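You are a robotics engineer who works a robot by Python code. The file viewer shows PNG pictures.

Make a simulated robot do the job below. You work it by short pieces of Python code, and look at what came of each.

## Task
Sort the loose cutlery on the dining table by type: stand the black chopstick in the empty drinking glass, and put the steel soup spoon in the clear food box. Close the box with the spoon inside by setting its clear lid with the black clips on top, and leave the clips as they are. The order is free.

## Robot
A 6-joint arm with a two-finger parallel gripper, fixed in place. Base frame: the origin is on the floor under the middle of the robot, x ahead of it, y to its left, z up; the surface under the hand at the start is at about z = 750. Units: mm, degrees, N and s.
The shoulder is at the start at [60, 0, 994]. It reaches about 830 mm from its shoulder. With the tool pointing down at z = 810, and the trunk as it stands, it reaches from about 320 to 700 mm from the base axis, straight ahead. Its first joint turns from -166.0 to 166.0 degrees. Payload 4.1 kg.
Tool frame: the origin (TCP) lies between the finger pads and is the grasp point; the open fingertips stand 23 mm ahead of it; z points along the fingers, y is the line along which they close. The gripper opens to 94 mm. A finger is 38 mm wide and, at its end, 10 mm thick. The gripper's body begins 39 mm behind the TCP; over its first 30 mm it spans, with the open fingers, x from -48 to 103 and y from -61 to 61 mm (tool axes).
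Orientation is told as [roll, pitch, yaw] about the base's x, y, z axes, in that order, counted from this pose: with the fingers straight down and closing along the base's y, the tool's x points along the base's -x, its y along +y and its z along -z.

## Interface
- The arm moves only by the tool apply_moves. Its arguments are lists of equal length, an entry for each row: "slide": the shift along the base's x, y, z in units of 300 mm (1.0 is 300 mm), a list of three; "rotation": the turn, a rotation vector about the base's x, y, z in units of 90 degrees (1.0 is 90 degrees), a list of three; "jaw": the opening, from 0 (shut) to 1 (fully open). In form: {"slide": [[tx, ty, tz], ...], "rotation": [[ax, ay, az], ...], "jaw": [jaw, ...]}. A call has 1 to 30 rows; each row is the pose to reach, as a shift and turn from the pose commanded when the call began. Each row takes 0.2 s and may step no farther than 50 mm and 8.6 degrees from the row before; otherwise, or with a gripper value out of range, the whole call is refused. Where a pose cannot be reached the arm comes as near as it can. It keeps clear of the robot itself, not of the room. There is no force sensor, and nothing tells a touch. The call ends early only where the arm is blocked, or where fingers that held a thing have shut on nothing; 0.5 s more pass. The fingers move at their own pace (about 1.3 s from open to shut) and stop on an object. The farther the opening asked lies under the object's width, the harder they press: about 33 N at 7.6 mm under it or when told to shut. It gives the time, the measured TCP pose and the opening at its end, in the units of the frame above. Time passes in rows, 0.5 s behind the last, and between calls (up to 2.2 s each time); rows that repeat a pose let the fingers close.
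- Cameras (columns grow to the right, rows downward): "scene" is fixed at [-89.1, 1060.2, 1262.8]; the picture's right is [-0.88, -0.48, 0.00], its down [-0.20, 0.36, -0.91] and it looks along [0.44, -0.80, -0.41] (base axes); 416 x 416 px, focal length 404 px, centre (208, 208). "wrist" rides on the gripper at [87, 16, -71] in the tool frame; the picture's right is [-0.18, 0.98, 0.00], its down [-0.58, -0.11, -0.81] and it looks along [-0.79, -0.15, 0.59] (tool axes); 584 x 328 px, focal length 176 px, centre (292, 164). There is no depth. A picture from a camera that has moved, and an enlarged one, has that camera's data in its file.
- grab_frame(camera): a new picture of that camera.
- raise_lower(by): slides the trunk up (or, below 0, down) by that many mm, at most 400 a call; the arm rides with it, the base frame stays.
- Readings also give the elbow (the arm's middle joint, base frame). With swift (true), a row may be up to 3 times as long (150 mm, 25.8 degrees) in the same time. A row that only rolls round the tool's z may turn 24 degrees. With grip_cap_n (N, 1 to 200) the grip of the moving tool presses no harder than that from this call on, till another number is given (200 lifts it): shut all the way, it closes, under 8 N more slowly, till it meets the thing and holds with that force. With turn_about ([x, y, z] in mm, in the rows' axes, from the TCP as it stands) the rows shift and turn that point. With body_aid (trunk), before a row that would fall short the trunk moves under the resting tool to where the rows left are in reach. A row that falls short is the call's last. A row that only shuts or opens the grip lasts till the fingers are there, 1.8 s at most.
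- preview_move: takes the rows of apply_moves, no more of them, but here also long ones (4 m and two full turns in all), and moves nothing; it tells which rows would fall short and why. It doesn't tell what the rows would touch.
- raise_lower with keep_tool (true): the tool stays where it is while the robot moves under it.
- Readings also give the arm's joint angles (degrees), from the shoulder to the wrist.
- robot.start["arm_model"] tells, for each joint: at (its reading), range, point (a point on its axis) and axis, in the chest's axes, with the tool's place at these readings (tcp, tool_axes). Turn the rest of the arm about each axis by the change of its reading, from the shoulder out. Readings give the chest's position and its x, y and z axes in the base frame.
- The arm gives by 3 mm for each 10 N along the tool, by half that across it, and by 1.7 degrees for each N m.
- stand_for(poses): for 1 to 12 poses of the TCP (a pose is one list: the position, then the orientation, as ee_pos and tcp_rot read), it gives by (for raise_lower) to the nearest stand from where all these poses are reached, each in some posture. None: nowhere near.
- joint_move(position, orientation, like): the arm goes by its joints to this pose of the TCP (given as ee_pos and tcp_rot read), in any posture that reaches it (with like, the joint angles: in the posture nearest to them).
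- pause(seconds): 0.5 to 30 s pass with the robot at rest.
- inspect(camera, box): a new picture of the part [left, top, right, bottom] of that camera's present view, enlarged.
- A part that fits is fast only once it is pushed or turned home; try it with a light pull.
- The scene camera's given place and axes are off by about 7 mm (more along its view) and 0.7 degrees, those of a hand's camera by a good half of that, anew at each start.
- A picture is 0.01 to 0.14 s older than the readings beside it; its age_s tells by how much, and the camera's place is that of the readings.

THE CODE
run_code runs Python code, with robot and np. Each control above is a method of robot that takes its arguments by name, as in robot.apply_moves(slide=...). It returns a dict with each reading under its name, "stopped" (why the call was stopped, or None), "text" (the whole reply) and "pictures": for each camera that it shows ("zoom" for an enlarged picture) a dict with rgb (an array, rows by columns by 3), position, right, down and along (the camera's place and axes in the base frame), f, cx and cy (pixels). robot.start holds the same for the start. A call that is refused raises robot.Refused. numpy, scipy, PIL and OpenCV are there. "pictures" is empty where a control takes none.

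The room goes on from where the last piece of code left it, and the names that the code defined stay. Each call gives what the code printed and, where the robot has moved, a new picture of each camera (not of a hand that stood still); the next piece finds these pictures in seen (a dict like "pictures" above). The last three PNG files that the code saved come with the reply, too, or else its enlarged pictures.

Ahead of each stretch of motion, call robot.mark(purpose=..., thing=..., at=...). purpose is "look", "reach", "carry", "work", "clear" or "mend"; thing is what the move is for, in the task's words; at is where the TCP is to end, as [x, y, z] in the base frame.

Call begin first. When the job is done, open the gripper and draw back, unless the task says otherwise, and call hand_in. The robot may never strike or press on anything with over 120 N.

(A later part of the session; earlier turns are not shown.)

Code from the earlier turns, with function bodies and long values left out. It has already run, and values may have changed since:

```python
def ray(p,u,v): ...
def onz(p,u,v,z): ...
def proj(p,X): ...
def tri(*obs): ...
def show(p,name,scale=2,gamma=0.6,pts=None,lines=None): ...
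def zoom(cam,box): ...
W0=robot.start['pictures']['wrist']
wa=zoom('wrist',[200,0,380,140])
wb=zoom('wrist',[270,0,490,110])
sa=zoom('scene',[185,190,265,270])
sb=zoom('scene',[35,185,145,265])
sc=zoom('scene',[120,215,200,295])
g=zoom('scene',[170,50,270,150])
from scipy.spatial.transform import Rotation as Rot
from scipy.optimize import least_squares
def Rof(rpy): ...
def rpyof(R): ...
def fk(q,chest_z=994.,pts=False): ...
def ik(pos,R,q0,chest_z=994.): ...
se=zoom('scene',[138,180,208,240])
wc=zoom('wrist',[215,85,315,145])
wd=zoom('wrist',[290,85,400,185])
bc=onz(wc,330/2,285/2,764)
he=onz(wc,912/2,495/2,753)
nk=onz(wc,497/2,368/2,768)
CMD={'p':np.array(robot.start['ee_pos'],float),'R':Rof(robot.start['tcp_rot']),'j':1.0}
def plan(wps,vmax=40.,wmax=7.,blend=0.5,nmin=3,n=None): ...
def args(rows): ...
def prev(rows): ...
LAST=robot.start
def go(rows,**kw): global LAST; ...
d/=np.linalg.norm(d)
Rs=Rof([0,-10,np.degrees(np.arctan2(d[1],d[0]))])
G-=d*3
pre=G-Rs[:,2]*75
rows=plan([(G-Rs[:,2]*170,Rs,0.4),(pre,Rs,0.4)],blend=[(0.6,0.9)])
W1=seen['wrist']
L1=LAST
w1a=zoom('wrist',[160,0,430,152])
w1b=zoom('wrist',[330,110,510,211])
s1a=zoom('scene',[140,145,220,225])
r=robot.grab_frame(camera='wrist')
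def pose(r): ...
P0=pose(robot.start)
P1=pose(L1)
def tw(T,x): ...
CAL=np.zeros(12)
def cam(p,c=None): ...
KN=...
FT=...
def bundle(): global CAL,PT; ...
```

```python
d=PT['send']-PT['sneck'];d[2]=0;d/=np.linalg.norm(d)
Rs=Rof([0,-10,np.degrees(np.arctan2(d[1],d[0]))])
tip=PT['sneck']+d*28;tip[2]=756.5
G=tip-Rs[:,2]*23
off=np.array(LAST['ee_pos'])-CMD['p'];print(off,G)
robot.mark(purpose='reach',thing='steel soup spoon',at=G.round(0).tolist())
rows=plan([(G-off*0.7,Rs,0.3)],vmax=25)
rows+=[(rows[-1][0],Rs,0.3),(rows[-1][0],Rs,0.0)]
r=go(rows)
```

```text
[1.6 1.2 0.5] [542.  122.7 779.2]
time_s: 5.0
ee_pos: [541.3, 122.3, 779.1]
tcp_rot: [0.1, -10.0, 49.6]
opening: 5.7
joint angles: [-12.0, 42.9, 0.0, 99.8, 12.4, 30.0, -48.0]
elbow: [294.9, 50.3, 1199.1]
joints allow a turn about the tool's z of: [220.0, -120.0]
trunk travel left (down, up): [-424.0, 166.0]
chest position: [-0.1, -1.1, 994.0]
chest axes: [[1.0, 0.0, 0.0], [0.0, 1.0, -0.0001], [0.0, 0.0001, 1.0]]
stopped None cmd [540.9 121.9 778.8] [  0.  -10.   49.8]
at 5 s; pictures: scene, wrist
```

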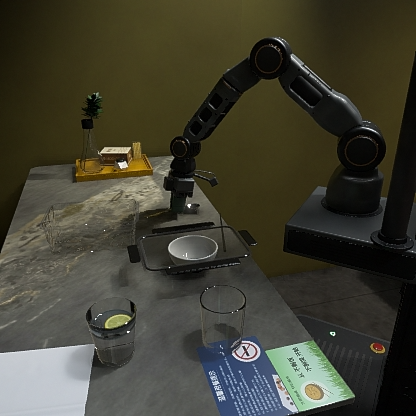

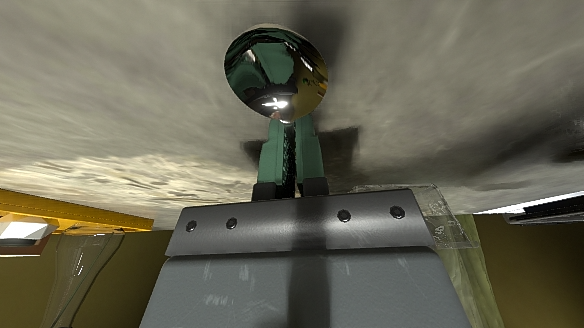

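```python
P2=pose(LAST);W2=seen['wrist'];W2['T']=P2
def wz(box):
    p=zoom('wrist',box);p['T']=pose(LAST);return p
def rr(cx,cy,yaw,a,b,r,z):
    pts=[]
    for k,(sx,sy) in enumerate([(1,1),(-1,1),(-1,-1),(1,-1)]):
        for t in np.linspace(k*90,k*90+90,10): pts.append([sx*(a-r)+r*np.cos(np.radians(t)),sy*(b-r)+r*np.sin(np.radians(t)),0])
    pts.append(pts[0])
    return Rot.from_euler('z',yaw,degrees=True).apply(pts)+[cx,cy,z]
def sdrr(X,cx,cy,yaw,a,b,r):
    l=Rot.from_euler('z',-yaw,degrees=True).apply(X-[cx,cy,0])[...,:2]
    q=np.abs(l)-[a-r,b-r]
    return np.linalg.norm(np.maximum(q,0),axis=-1)+np.minimum(q.max(-1),0)-r
BO=[(sb,u/2.5,v/2.5) for u,v in [(45,525),(60,485),(100,410),(130,355),(160,331),(215,316),(470,298),(700,283),(900,273),(950,280),(978,305),(979,400),(977,472)]]
BO+=[(wd,u/2,v/2) for u,v in [(401,385),(410,410),(430,428),(560,510),(680,585),(410,352)]]
BO+=[(w1b,u/2,v/2) for u,v in [(771,505),(755,530),(660,568),(572,601)]]
def fitbox(BO,x0=(627,378,38.5,116,72,20,830)):
    def f(x): return sdrr(np.array([onz(cam(p),u,v,x[6]) for p,u,v in BO]),*x[:6])
    s=least_squares(f,x0,loss='soft_l1');print(s.x,s.fun);return s.x
BX=fitbox(BO)
w2a=wz([340,170,500,260])
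show(cam(sb),'a.png',2.5,0.7,lines=[rr(*BX)]);show(cam(w2a),'b.png',2,0.7,lines=[rr(*BX)])
w2b=wz([484,185,584,241]);show(w2b,'c.png',2,0.5)
print('spoon tip',onz(cam(W2),268,23,765)-P2[0])
```

```text
[631.6 380.3  38.3 117.8  75.8  24.9 833. ] [ 0.2  0.7 -0.1 -0.9 -0.1  0.4  1.7  2.5  0.9 -0.7 -0.7 -0.7  1.6 -1.6
 -1.2  0.4 -0.7 -2.2  2.3  1.  -0.2  0.1 -0.8]
spoon tip [-47.4 -52.4 -14.1]
at 5 s; pictures: a.png, b.png, c.png
```

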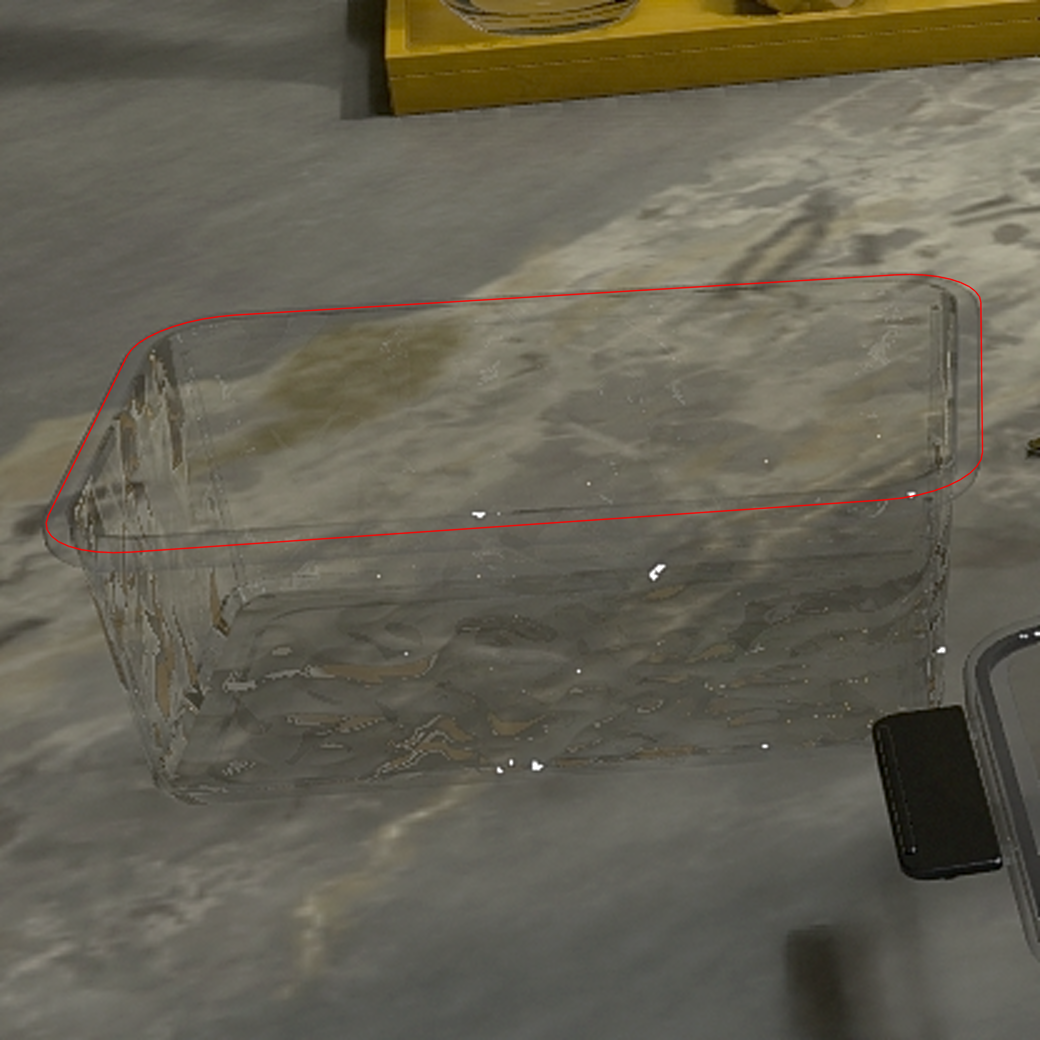

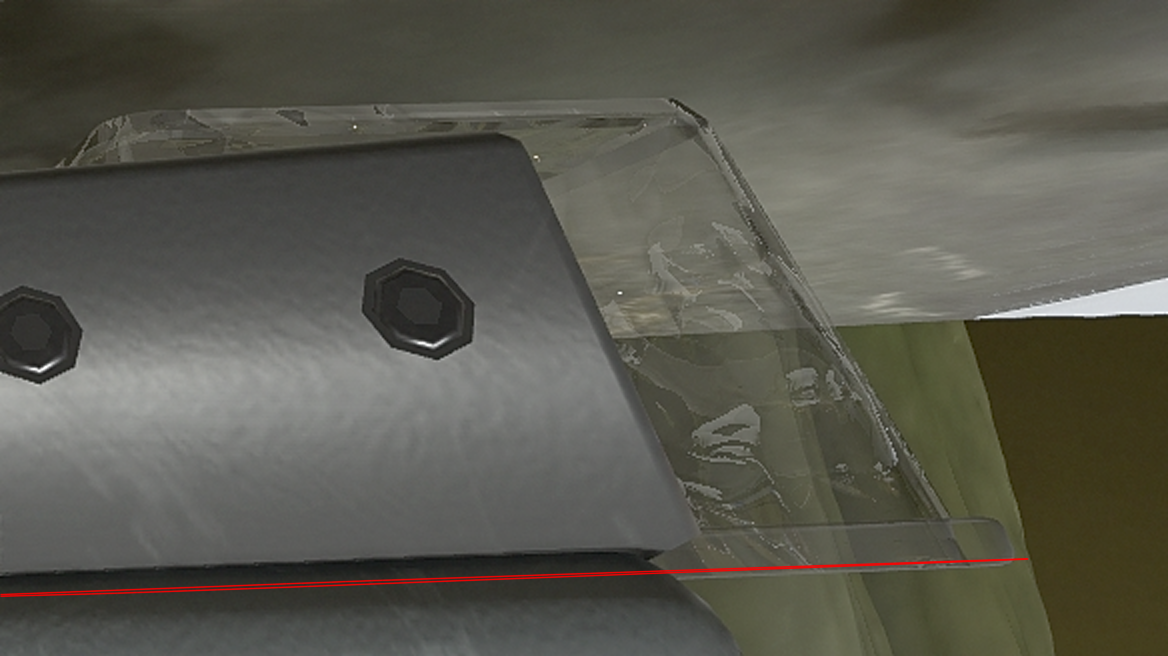

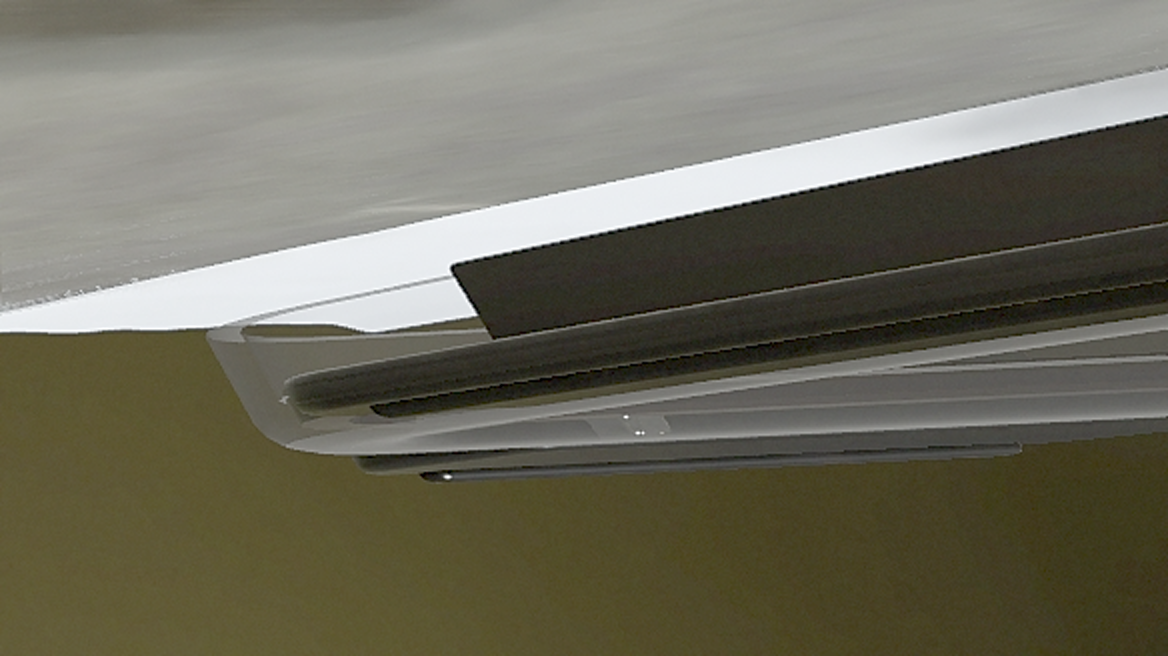

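```python
s2a=zoom('scene',[158,150,228,220]);show(s2a,'a.png',2.5,0.45)
def onplane(p,u,v,X,n):
    o,dd=ray(p,u,v);return o+dd*((X-o)@n)/(dd@n)
def totool(T,X): return (np.asarray(X)-T[0])@T[1]
print('cam in tool',totool(P2,cam(W2)['position']))
for u,v in [(965,224),(995,88),(920,150),(930,135)]:
    print([totool(P1,onplane(cam(s1a),u/2.5,v/2.5,tw(P1,[0,y,0]),P1[1][:,1])) for y in (5,28)])
print('box bottom',[Rot.from_euler('z',-BX[2],degrees=True).apply(X-[BX[0],BX[1],0]) for X in [onz(cam(sb),u/2.5,v/2.5,750) for u,v in [(160,790),(200,802),(500,780),(940,700),(235,590)]]+[onz(cam(w1b),u/2,v/2,750) for u,v in [(160,222),(530,217)]]+[onz(cam(w2a),u/2,v/2,750) for u,v in [(140,112),(668,98)]]])
```

```text
cam in tool [ 88.8  13.2 -69.4]
[array([102.9,   5. , -61.4]), array([ 92.4,  28. , -67.5])]
[array([104.7,   5. , -93.9]), array([ 94.2,  28. , -99.3])]
[array([ 88.6,   5. , -78.2]), array([ 78.5,  28. , -84. ])]
[array([ 90.5,   5. , -81.9]), array([ 80.3,  28. , -87.6])]
box bottom [array([103.1,  49.7, 750. ]), array([ 91.6,  57.9, 750. ]), array([ 14.8,  58.7, 750. ]), array([-100.6,   33.3,  750. ]), array([103.2, -66.3, 750. ]), array([-100.2,  -45.6,  750. ]), array([-100.2,   50.4,  750. ]), array([-96.8, -51.5, 750. ]), array([-96.8,  53.6, 750. ])]
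at 5 s; pictures: a.png
```

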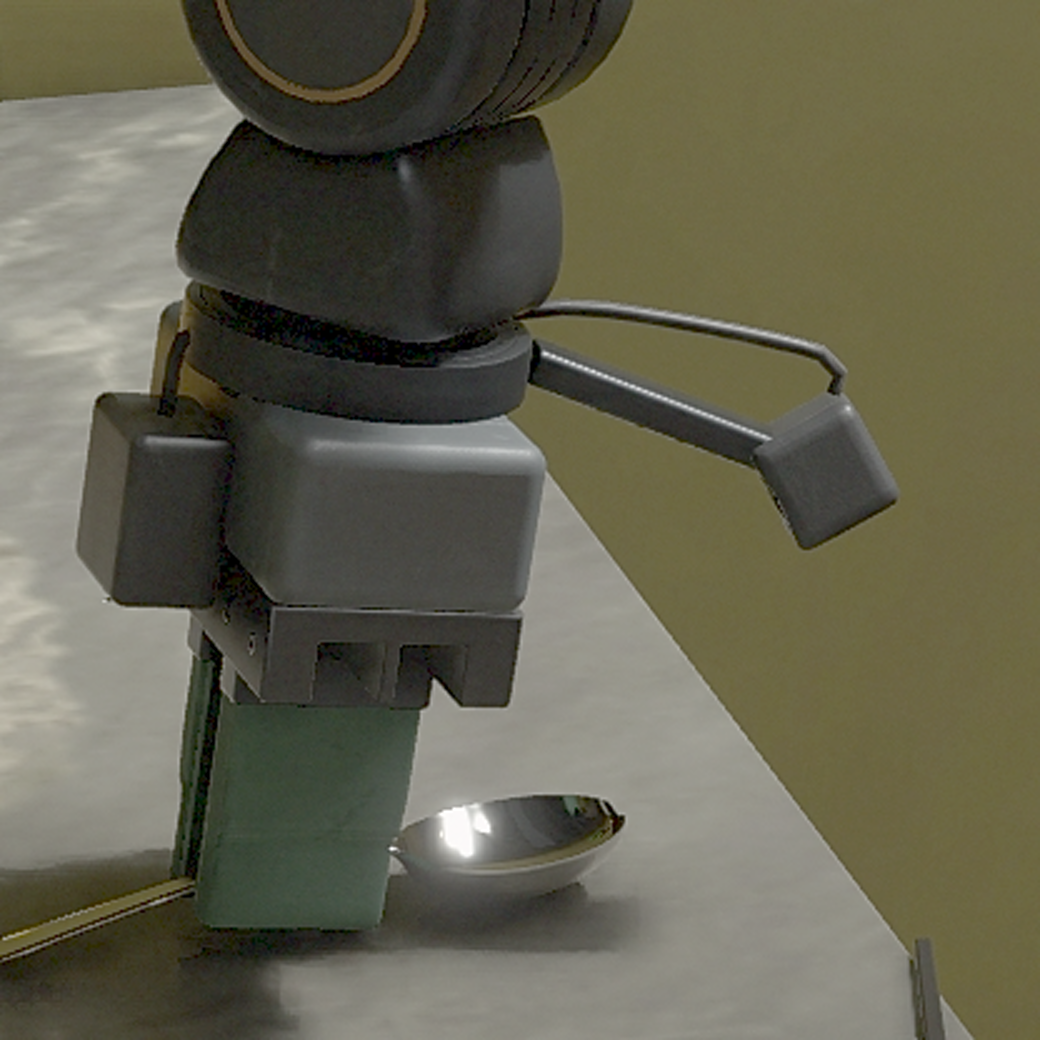

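```python
db=np.array([np.cos(np.radians(BX[2])),np.sin(np.radians(BX[2])),0])
Pl=np.array([BX[0],BX[1],790])-db*16
Rp=Rof([0,-6.5,BX[2]]);Ra=Rof([0,-10,BX[2]])
print(ik(Pl,Rp,LAST['joint angles']))
rows=plan([(CMD['p']+[0,0,135],Rs,0),(Pl+[0,0,125],Ra,0),(Pl+[0,0,95],Ra,0)],blend=[(0.45,0.3),(0.3,0.95)],vmax=38)
prev(rows+[(Pl,Rp,0)])
for x in rows: print(x[0])
robot.mark(purpose='carry',thing='steel soup spoon',at=Pl.round(0).tolist())
r=go(rows)
```

```text
(array([-33.4,  81.5,   0. ,  21.2,   0.6,  70.9,  -5.1]), 6.406179899759496e-13)
14 rows: every row is in reach
[540.9 121.9 790.4]
[540.9 121.9 813.6]
[540.9 121.9 848.5]
[542.7 127.8 882.4]
[550.2 151.7 905.7]
[560.4 183.9 913.6]
[570.8 217.1 914.2]
[581.3 250.4 914.4]
[591.8 283.6 914.6]
[602.2 316.9 914.1]
[612.5 349.6 908.5]
[618.2 367.8 896.1]
[619.  370.4 885. ]
time_s: 8.1
ee_pos: [618.1, 371.4, 883.5]
tcp_rot: [-0.2, -10.0, 38.3]
opening: 5.7
joint angles: [-33.4, 67.7, 0.0, 32.0, 0.7, 70.3, -5.0]
elbow: [309.8, 165.8, 1079.7]
joints allow a turn about the tool's z of: [170.0, -160.0]
trunk travel left (down, up): [-424.0, 166.0]
chest position: [-0.0, -0.9, 994.0]
chest axes: [[1.0, 0.0, -0.0001], [0.0, 1.0, -0.0003], [0.0001, 0.0003, 1.0]]
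stopped None cmd [619.  370.4 885. ] [ -0.  -10.   38.3]
at 8 s; pictures: scene, wrist
```

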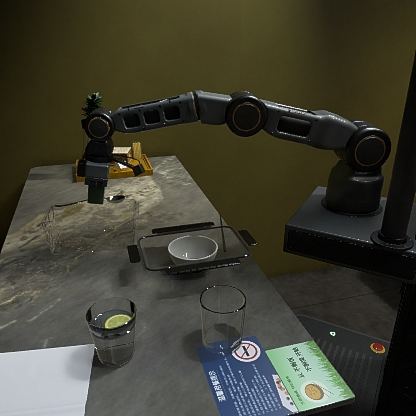

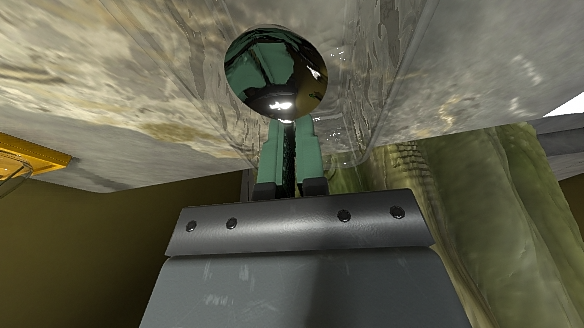

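```python
P3=pose(LAST);W3=seen['wrist'];W3['T']=P3
w3a=wz([20,0,340,180]);w3b=wz([230,0,550,180])
show(w3a,'a.png',2,0.8);show(w3b,'b.png',2,0.8)
show(cam(W3),'c.png',2,0.8,lines=[rr(*BX)])
```

```text
at 8 s; pictures: a.png, b.png, c.png
```

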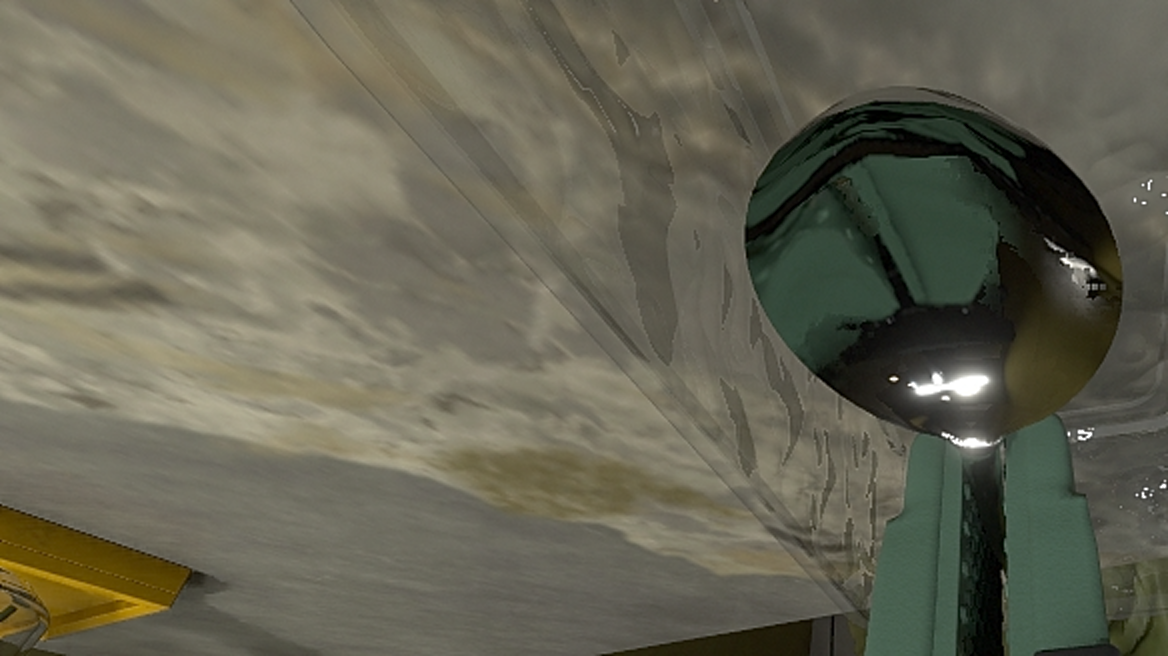

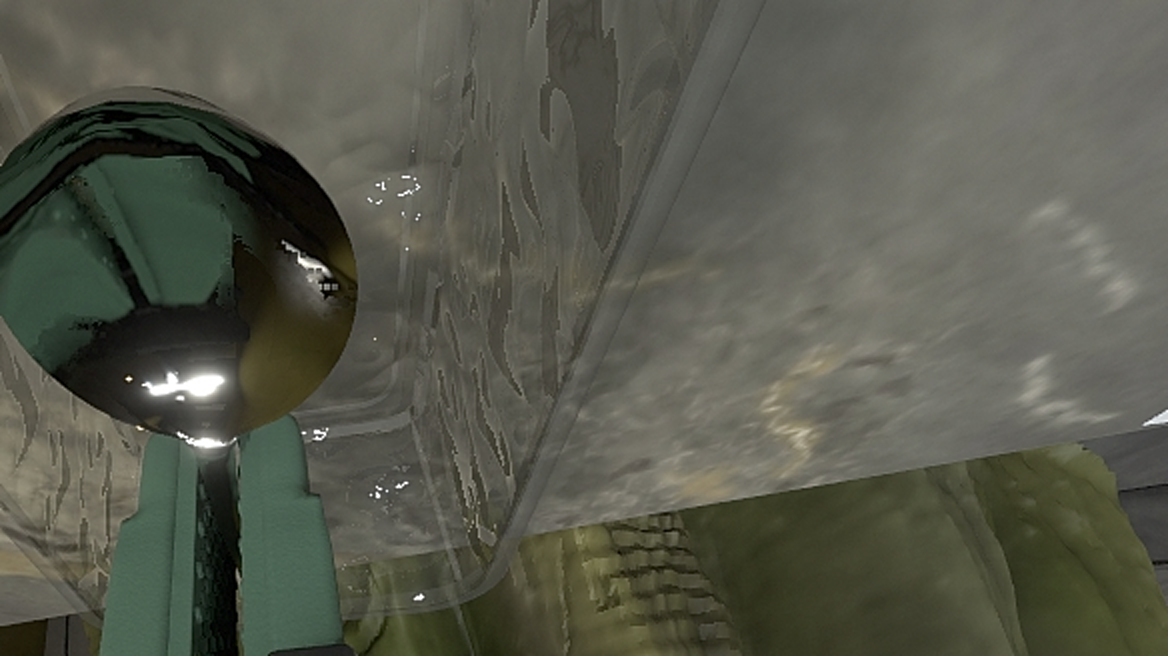

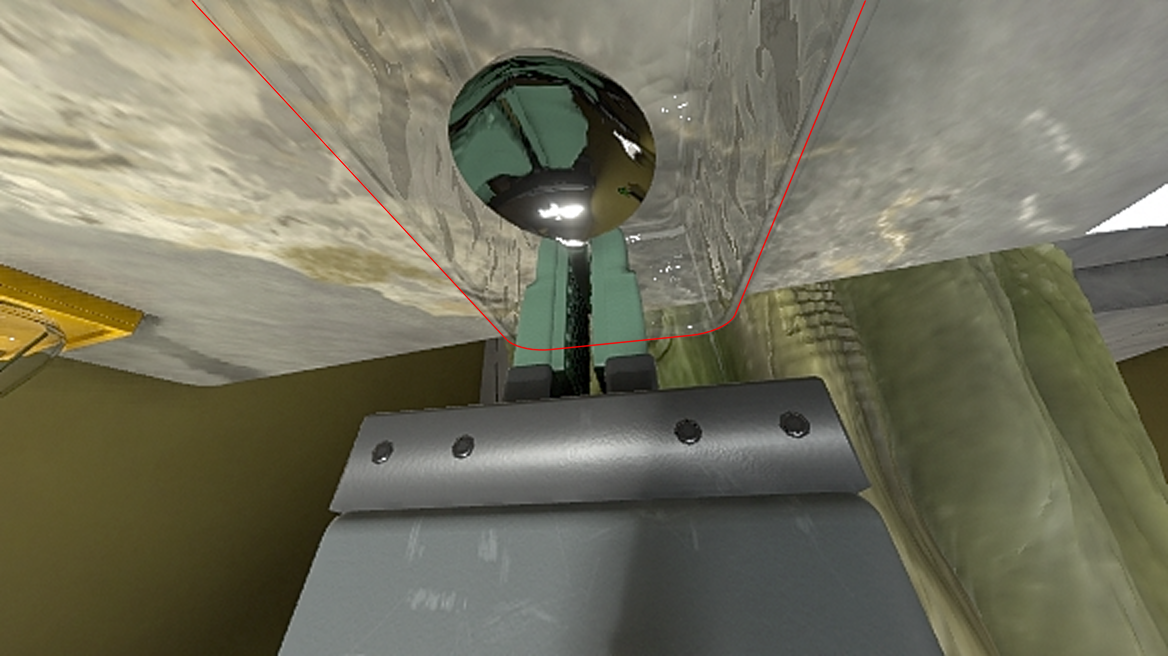

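```python
BO+=[(w3a,u/2,v/2) for u,v in [(290,0),(420,148),(545,285),(690,445),(800,565)]]
BO+=[(w3b,u/2,v/2) for u,v in [(768,0),(688,175),(583,405),(510,563),(480,595),(430,610),(360,618)]]
BX=fitbox(BO,BX)
db=np.array([np.cos(np.radians(BX[2])),np.sin(np.radians(BX[2])),0])
Pl=np.array([BX[0],BX[1],791])-db*16
Rp=Rof([0,-6.5,BX[2]])
rows=plan([(Pl,Rp,0)],vmax=22)
prev(rows)
robot.mark(purpose='carry',thing='steel soup spoon',at=Pl.round(0).tolist())
r=go(rows)
s4=zoom('scene',[35,165,145,275]);show(cam(s4),'a.png',2.5,0.6,lines=[rr(*BX)])
```

```text
[631.2 381.4  38.1 118.   76.8  25.6 832.9] [-0.7  0.2 -0.4 -1.1 -0.   0.5  1.9  2.9  1.5  0.  -0.7 -0.5  1.  -1.1
 -0.7  0.8 -0.6 -2.4  2.4  0.3 -2.2 -2.  -2.7 -1.1 -0.5 -0.4  0.   0.2
  1.5  1.3  0.8 -0.1  0.3  0.5  1.4]
7 rows: every row is in reach
time_s: 9.9
ee_pos: [618.6, 372.0, 789.9]
tcp_rot: [0.0, -6.5, 38.2]
opening: 5.7
joint angles: [-33.5, 82.4, 0.0, 19.5, 0.7, 71.6, -4.9]
elbow: [323.4, 172.5, 997.4]
joints allow a turn about the tool's z of: [170.0, -160.0]
trunk travel left (down, up): [-424.0, 166.0]
chest position: [-0.0, -1.0, 994.0]
chest axes: [[1.0, 0.0, -0.0001], [0.0, 1.0, -0.0002], [0.0001, 0.0002, 1.0]]
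stopped None cmd [618.6 371.5 791. ] [-0.  -6.5 38.1]
at 10 s; pictures: scene, wrist, a.png
```

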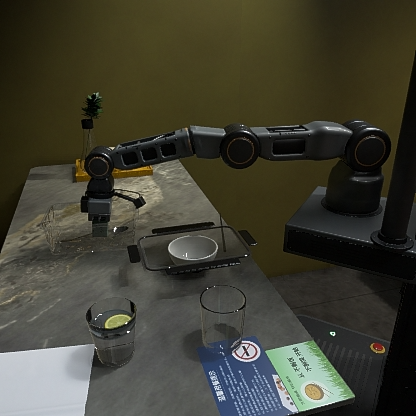

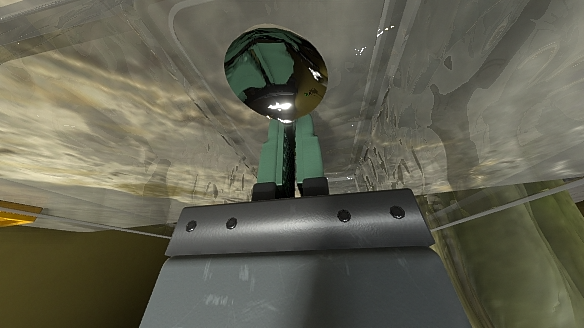

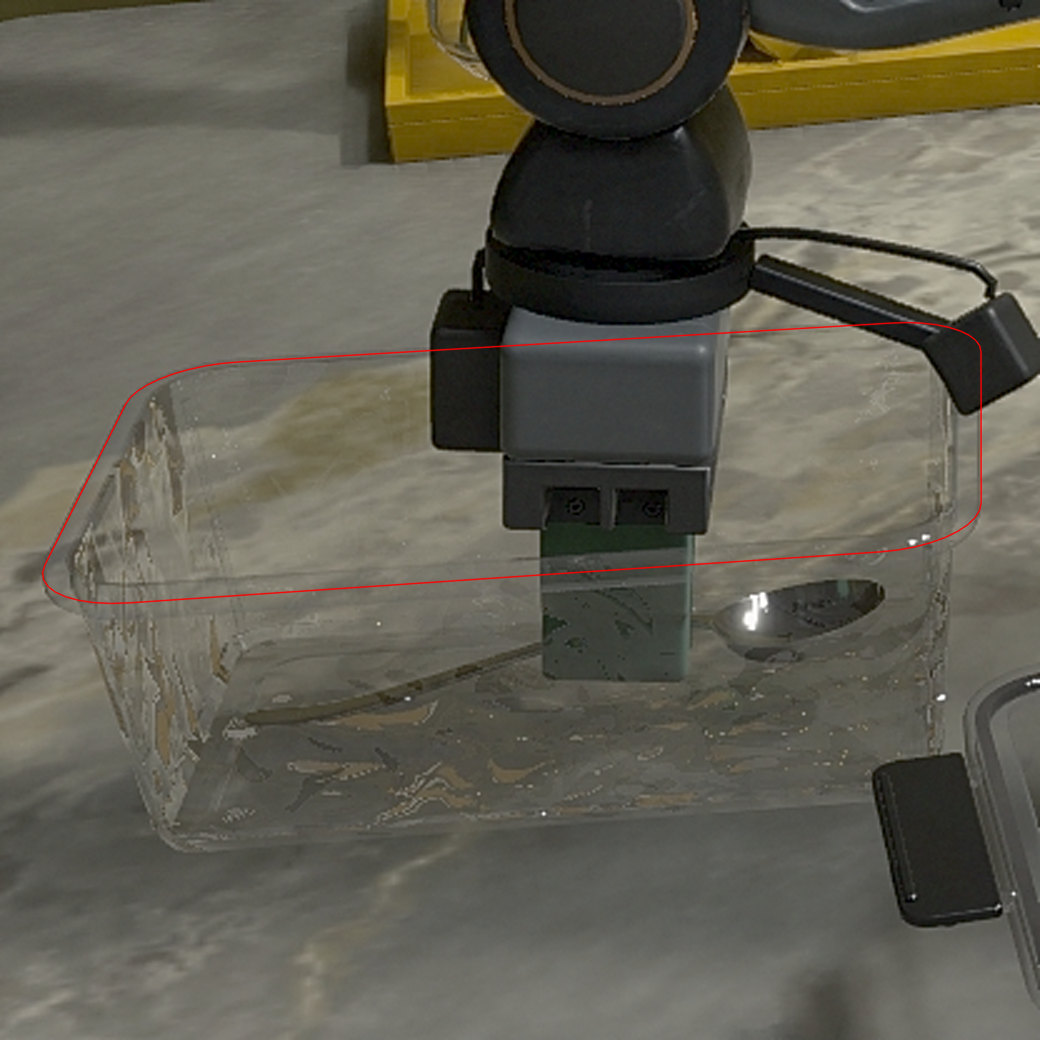

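```python
P4=pose(LAST);W4=seen['wrist'];W4['T']=P4
w4a=wz([0,160,200,272]);w4b=wz([400,150,584,253])
U=np.array([1,1,0])/2**.5;V=np.array([-1,1,0])/2**.5;Z=np.array([0,0,1.])
def uv(X): return np.array([X@U,X@V,X[2]])
def xy(u,v,z): return U*u+V*v+Z*z
print('near clip',[uv(onz(cam(sa),u/2,v/2,809.8)) for u,v in [(552,424),(666,572),(640,414),(755,562)]])
print({n:uv(PT[n]) for n in('L1','L2','F1','F2')})
print('left clip',uv(onz(cam(sc),472/2,569/2,809.8)),uv(onz(cam(sa),553/2,708/2,809.8)))
def Rside(az,pitch,roll=0):
    a=np.radians(az);z=np.array([np.cos(a)*np.cos(np.radians(pitch)),np.sin(a)*np.cos(np.radians(pitch)),-np.sin(np.radians(pitch))])
    x=np.array([np.sin(a),-np.cos(a),0]);return np.c_[x,np.cross(z,x),z]@Rot.from_euler('z',roll,degrees=True).as_matrix()
Gl=xy(356,19,805);Rl=Rside(45,0)
for cz in (594,570):
    print(cz)
    for p,R in [(Gl,Rl),(xy(320,19,805),Rl),(xy(320,19,815),Rside(45,12)),(xy(320,19,830),Rside(45,20)),(Gl+[0,0,60],Rl),(np.array([520,294,865]),Rside(38,0)),(np.array([520,294,830]),Rside(38,0))]:
        print(ik(p,R,[-60,-30,0,140,40,-30,-120],cz))
for cz in (994,894,794,694,594,570):
    print(cz,ik(xy(520,-60,920),Rside(45,65),[-35,30,0,90,0,60,-90],cz))
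print(robot.stand_for(poses=[list(Gl)+list(rpyof(Rl)),list(xy(320,19,815))+list(rpyof(Rside(45,12))),[520,294,830]+list(rpyof(Rside(38,0)))])['text'])
print(rpyof(Rl))
```

```text
near clip [array([374.1, -21.1, 809.8]), array([374. ,  53.1, 809.8]), array([352.2, -20.3, 809.8]), array([353.4,  54.3, 809.8])]
{'L1': array([420.2, -65. , 810.2]), 'L2': array([578.6, -65.4, 809.4]), 'F1': array([622.6, -18.8, 809.8]), 'F2': array([622.3,  55.7, 809.8])}
left clip [577.9 103.2 809.8] [417.6 100.8 809.8]
594
(array([ -69.2,  -43. ,    0. ,  146.3,   63. ,  -27.4, -150.1]), 1.5617604118388687e-12)
(array([ -77.1,  -50.1,    0. ,  147. ,   82.5,  -32.9, -170. ]), 10.237677889075083)
(array([ -76.5,  -48.5,    0. ,  145.9,   88.2,  -31.9, -172. ]), 28.98088912597124)
(array([-73.9, -47.7,   0. , 133.7, -48.8,  37.2, -37. ]), 2.4914650629339705e-13)
(array([ -69.2,  -43.4,    0. ,  136.5,   82.7,  -24.4, -172. ]), 0.9782124991867741)
(array([-30. ,  -0.4,   0. , 103.6, -31.6, -15.4, -59.3]), 3.746723618174536e-12)
(array([-30. ,   0.7,   0. , 108.4, -23.2, -20.6, -68.1]), 2.8808470983344457e-13)
570
(array([ -69.2,  -43.5,    0. ,  142.4,   71. ,  -25.7, -159.1]), 2.1645313879871826e-13)
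(array([ -76.4,  -51.2,    0. ,  145.5,   83.1,  -31.7, -171.9]), 5.019412095205693e-13)
(array([ -76.5,  -48. ,    0. ,  143.2,   87.8,  -32. , -172. ]), 37.59721912794548)
(array([ -79.8,  -45.5,    0. ,  140.4,   91.8,  -36.9, -172. ]), 65.65533428345088)
(array([ -68.6,  -42.8,    0. ,  133.6,   82.3,  -23.6, -172. ]), 9.16161559303708)
(array([-30. ,  -0.8,   0. , 100. , -41.4, -12.1, -49.2]), 1.3691841006550007e-13)
(array([-30. ,  -0.1,   0. , 105.2, -28.4, -17. , -62.7]), 5.311460530850281e-13)
994 (array([-42.5,  17.8,   0. , 114.5,   2.7,  22.7, -94.7]), 2.223885131416322e-12)
894 (array([-42.5,   9.1,   0. , 107.1,   1.7,  38.8, -93.5]), 2.8415454933404984e-13)
794 (array([-42.5,   5.3,   0. ,  94.4,   1.3,  55.3, -93. ]), 3.16129564090832e-13)
694 (array([-42.5,   7.1,   0. ,  75.3,   1.1,  72.7, -92.6]), 9.922487384339632e-14)
594 (array([-42.5,  17.8,   0. ,  42.2,   1. ,  95.1, -92.2]), 3.486092039561123e-13)
570 (array([-42.5,  26.3,   0. ,  23.2,   1.1, 105.6, -92. ]), 1.0152424097724255e-11)
by: -400.0
[-90.   0. 135.]
at 10 s; pictures: scene, wrist, 037_zoom.png, 038_zoom.png
```

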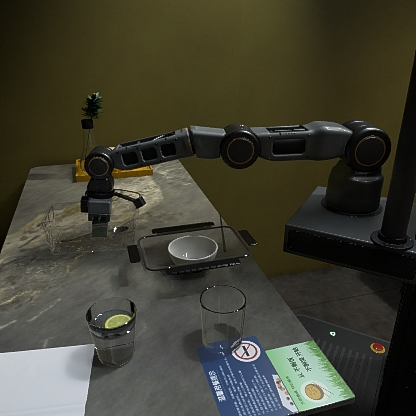

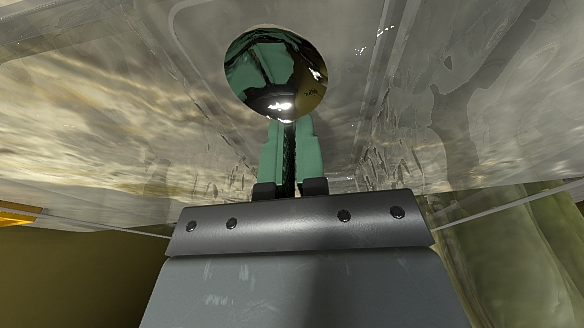

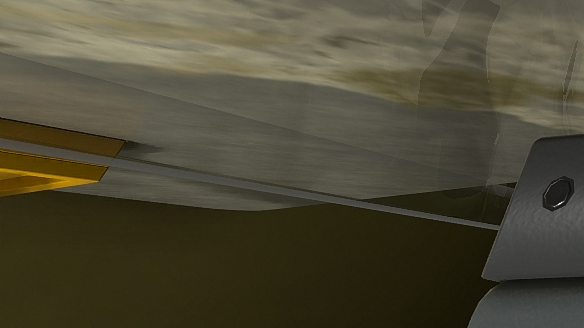

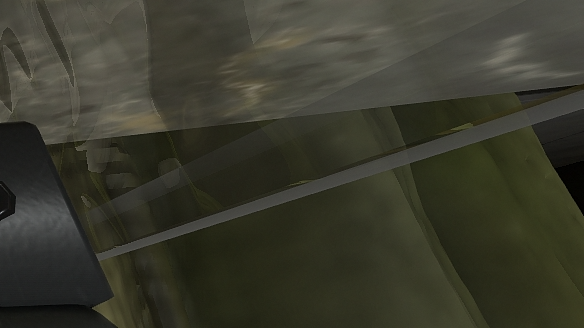

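```python
def RL(az,pitch,roll=0): return Rside(az,pitch,180+roll)   # camera on the left, tool y up
def trace(rows,q,cz):
    for x in rows:
        q,e=ik(x[0],x[1],q,cz);print(uv(x[0]),q,round(e,1))
    return q
H=xy(490,-60,925);RH=RL(45,65,-35)
print(RH)
rowsH=plan([(CMD['p']+[0,0,125]-db*12,Rof([0,-12,BX[2]]),0.3),(H,RH,0.45)],blend=[(0.35,0.3)]);qH=trace(rowsH,LAST['joint angles'],994)
qH2,e=ik(H,RH,qH,664);print(qH2,e)
PG=xy(318,17,900);RPG=RL(45,6)
qP,e=ik(PG,RPG,[-76,-51,0,145,83,-32,8],664);print(qP,e)
for t in np.linspace(0,1,9):
    p,R=fk(qH2+(qP-qH2)*t,664);print(uv(p),uv(R[:,2]*10))
sv=dict(CMD);CMD.update(p=PG-Z*93,R=RPG)
q=trace(plan([(xy(356,17,805),RL(45,0),0)]),qP,571)
CMD.update(p=xy(356,17,805),R=RL(45,0))
q=trace(plan([(xy(360,17,865),RL(45,0),0),([520,294,865],RL(38,0),0),([520,294,830],RL(38,0),0)],blend=[(.5,.15),(.15,.5)],vmax=25),q,571)
CMD.update(sv)
```

```text
[[-0.9  0.1  0.3]
 [ 0.2  0.9  0.3]
 [-0.2  0.3 -0.9]]
[ 698.9 -174.6  803.9] [-33.5  77.4   0.   26.9   0.6  68.7  -4.8] 0.0
[ 696.4 -174.3  829.6] [-33.4  71.5   0.   33.8   0.7  66.5  -4.9] 0.0
[ 692.7 -173.9  868.2] [-33.4  65.    0.   39.8   0.9  65.4  -5. ] 0.0
[ 678.6 -167.2  902.3] [-33.5  56.    0.   51.    1.6  61.2  -2.6] 0.0
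[ 651.2 -152.1  915.8] [-34.1  46.4   0.   66.2   2.9  53.5   3.5] 0.0
[ 624.2 -136.7  918.9] [-34.9  39.4   0.   78.1   4.1  46.9   9.7] 0.0
[ 597.4 -121.4  920.1] [-35.8  33.4   0.   88.3   5.2  41.   16.2] 0.0
[ 570.5 -106.   921.3] [-37.   27.8   0.   97.5   5.9  35.5  23. ] 0.0
[543.7 -90.7 922.6] [-38.4  22.6   0.  105.9   6.1  30.5  30.5] 0.0
[516.8 -75.3 923.8] [-40.2  17.6   0.  113.6   5.4  25.8  39.1] 0.0
[498.9 -65.1 924.6] [-41.5  14.3   0.  118.4   4.1  23.   45.9] 0.0
[490. -60. 925.] [-42.3  12.7   0.  120.8   3.1  21.6  49.7] 0.0
[-42.3   3.2   0.   73.8   1.1  78.1  52.3] 7.358223801769592e-13
[-75.8 -51.4   0.  142.2 100.3 -31.2  -8.4] 6.696150404464022e-13
[490. -60. 925.] [ 4.2 -0.  -9.1]
[486.    6.6 942.6] [ 5.9  2.3 -7.8]
[470.1  60.4 966.7] [ 7.   4.1 -5.8]
[446.5  95.2 991.3] [ 7.8  5.2 -3.6]
[ 419.8  108.3 1008.8] [ 8.4  5.3 -1.5]
[ 393.5  101.7 1012.2] [ 8.9  4.5 -0. ]
[368.9  80.  996. ] [9.5 3.2 0.6]
[344.8  49.7 958.1] [9.9 1.6 0.3]
[318.  17. 900.] [ 9.9  0.  -1. ]
[327.5  17.  806.5] [-73.7 -49.6   0.  142.5  94.2 -28.7  -2.3] 0.0
[346.5  17.  805.5] [-70.1 -45.8   0.  142.7  78.9 -25.6  13. ] 0.0
[356.  17. 805.] [-68.5 -43.7   0.  142.7  70.3 -25.1  21.6] 0.0
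[356.5  17.  812.8] [-68.4 -43.6   0.  141.3  72.9 -24.6  18.7] 0.0
[357.6  17.  828.4] [-68.3 -43.4   0.  138.6  78.2 -23.8  12.9] 0.0
[362.2  14.4 850.9] [-66.8 -42.4   0.  134.3  85.3 -22.    5.1] 0.0
[377.6   2.4 863. ] [-61.4 -39.9   0.  131.1  86.2 -17.1   4. ] 0.0
[395.7 -12.3 865. ] [-55.8 -36.9   0.  129.2  79.3 -12.2  11. ] 0.0
[413.8 -27.2 865. ] [-51.1 -33.6   0.  127.4  64.5  -8.7  25.7] 0.0
[432. -42. 865.] [-47.1 -30.2   0.  125.4  40.8  -6.8  49.4] 0.0
[450.1 -56.9 865. ] [-43.7 -26.7   0.  123.   14.2  -6.6  75.9] 0.0
[468.3 -71.8 865. ] [-40.8 -23.    0.  120.5  -5.5  -7.4  95.4] 0.0
[486.4 -86.7 865. ] [-38.3 -19.3   0.  117.6 -17.5  -8.7 107.3] 0.0
[ 504.6 -101.6  865. ] [-36.1 -15.6   0.  114.6 -25.1  -9.8 114.8] 0.0
[ 522.7 -116.4  865. ] [-34.3 -11.9   0.  111.2 -30.4 -10.8 119.9] 0.0
[ 540.8 -131.3  865. ] [-32.6  -8.1   0.  107.7 -34.4 -11.5 123.8] 0.0
[ 558.9 -146.1  863.6] [-31.2  -4.3   0.  104.1 -37.2 -12.2 126.6] 0.0
[ 574.5 -158.9  853.2] [-30.1  -0.9   0.  102.2 -35.4 -13.8 124.6] 0.0
[ 575.6 -159.8  837.8] [-30.   -0.3   0.  104.2 -30.3 -16.  119.3] 0.0
[ 575.6 -159.8  830. ] [-30.   -0.1   0.  105.3 -28.1 -17.1 117.1] 0.0
at 10 s; pictures: none, as the robot has not moved
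```

```python
robot.mark(purpose='clear',thing='steel soup spoon',at=H.round(0).tolist())
p,R=CMD['p'].copy(),CMD['R'].copy();CMD['j']=0.3
rows=[(p,R,0.3)]+plan([(p+[0,0,125]-db*8,Rof([0,-12,BX[2]]),0.3),(H,RH,0.45)],blend=[(0.35,0.3)])
prev(rows)
r=go(rows)
P5=pose(LAST);W5=robot.grab_frame(camera='wrist')['pictures']['wrist'];W5['T']=P5
s5=zoom('scene',[35,185,145,265]);show(cam(s5),'a.png',2.5,0.6)
show(cam(W5),'b.png',2,0.8,lines=[rr(*BX)])
```

```text
13 rows: every row is in reach
time_s: 13.4
ee_pos: [390.5, 303.5, 923.3]
tcp_rot: [21.0, -13.9, -13.0]
opening: 40.6
joint angles: [-42.3, 12.8, 0.0, 120.9, 3.0, 21.3, 50.1]
elbow: [136.5, 70.8, 1291.7]
joints allow a turn about the tool's z of: [120.0, -220.0]
trunk travel left (down, up): [-424.0, 166.0]
chest position: [-0.0, -1.1, 994.0]
chest axes: [[1.0, 0.0, -0.0001], [0.0, 1.0, -0.0001], [0.0001, 0.0001, 1.0]]
stopped None cmd [388.9 304.1 925. ] [ 20.9 -14.  -12.6]
at 13 s; pictures: scene, wrist, a.png, b.png
```

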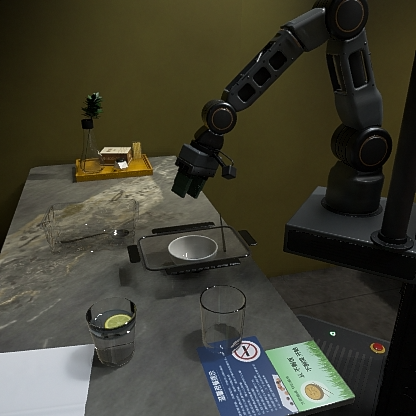

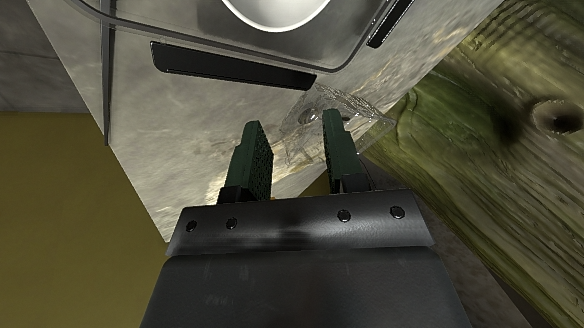

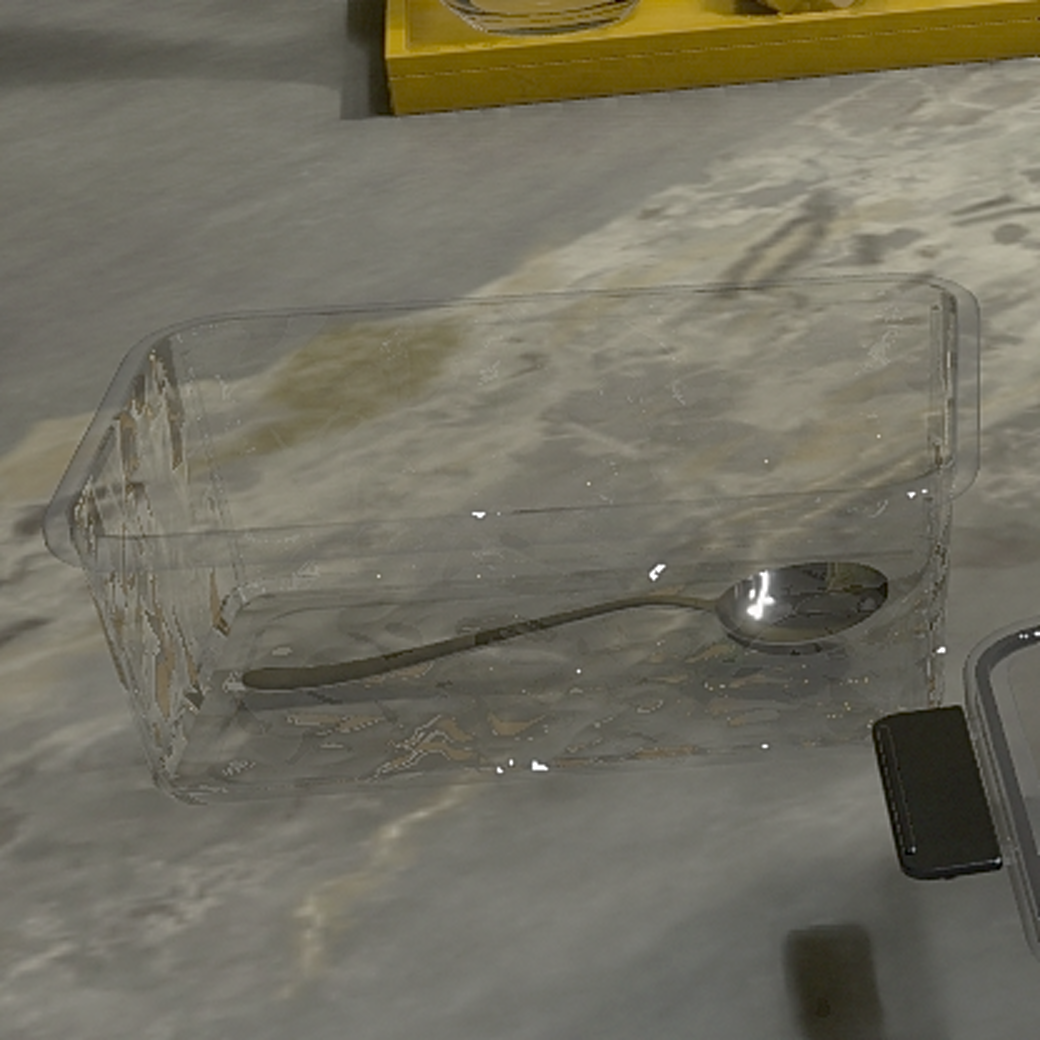

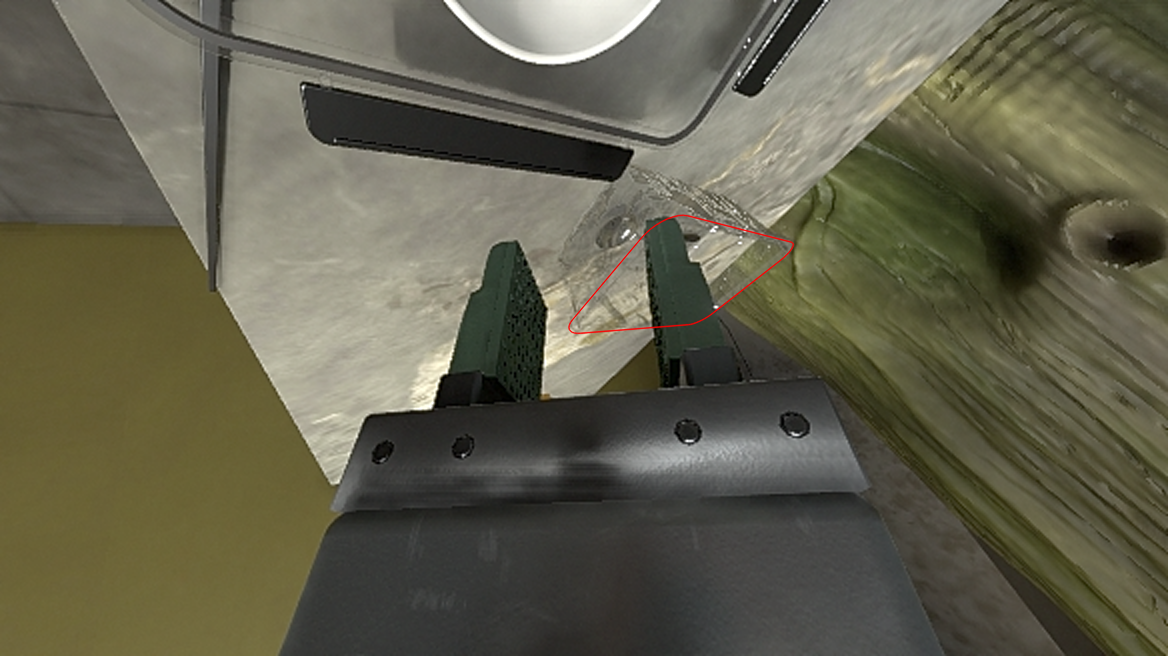

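```python
w5a=wz([20,0,290,152]);w5b=wz([260,0,440,101]);w5c=wz([255,78,425,174])
show(w5a,'a.png',2,0.7);show(w5b,'b.png',2,0.7);show(w5c,'c.png',2,0.9)
```

```text
at 13 s; pictures: a.png, b.png, c.png
```

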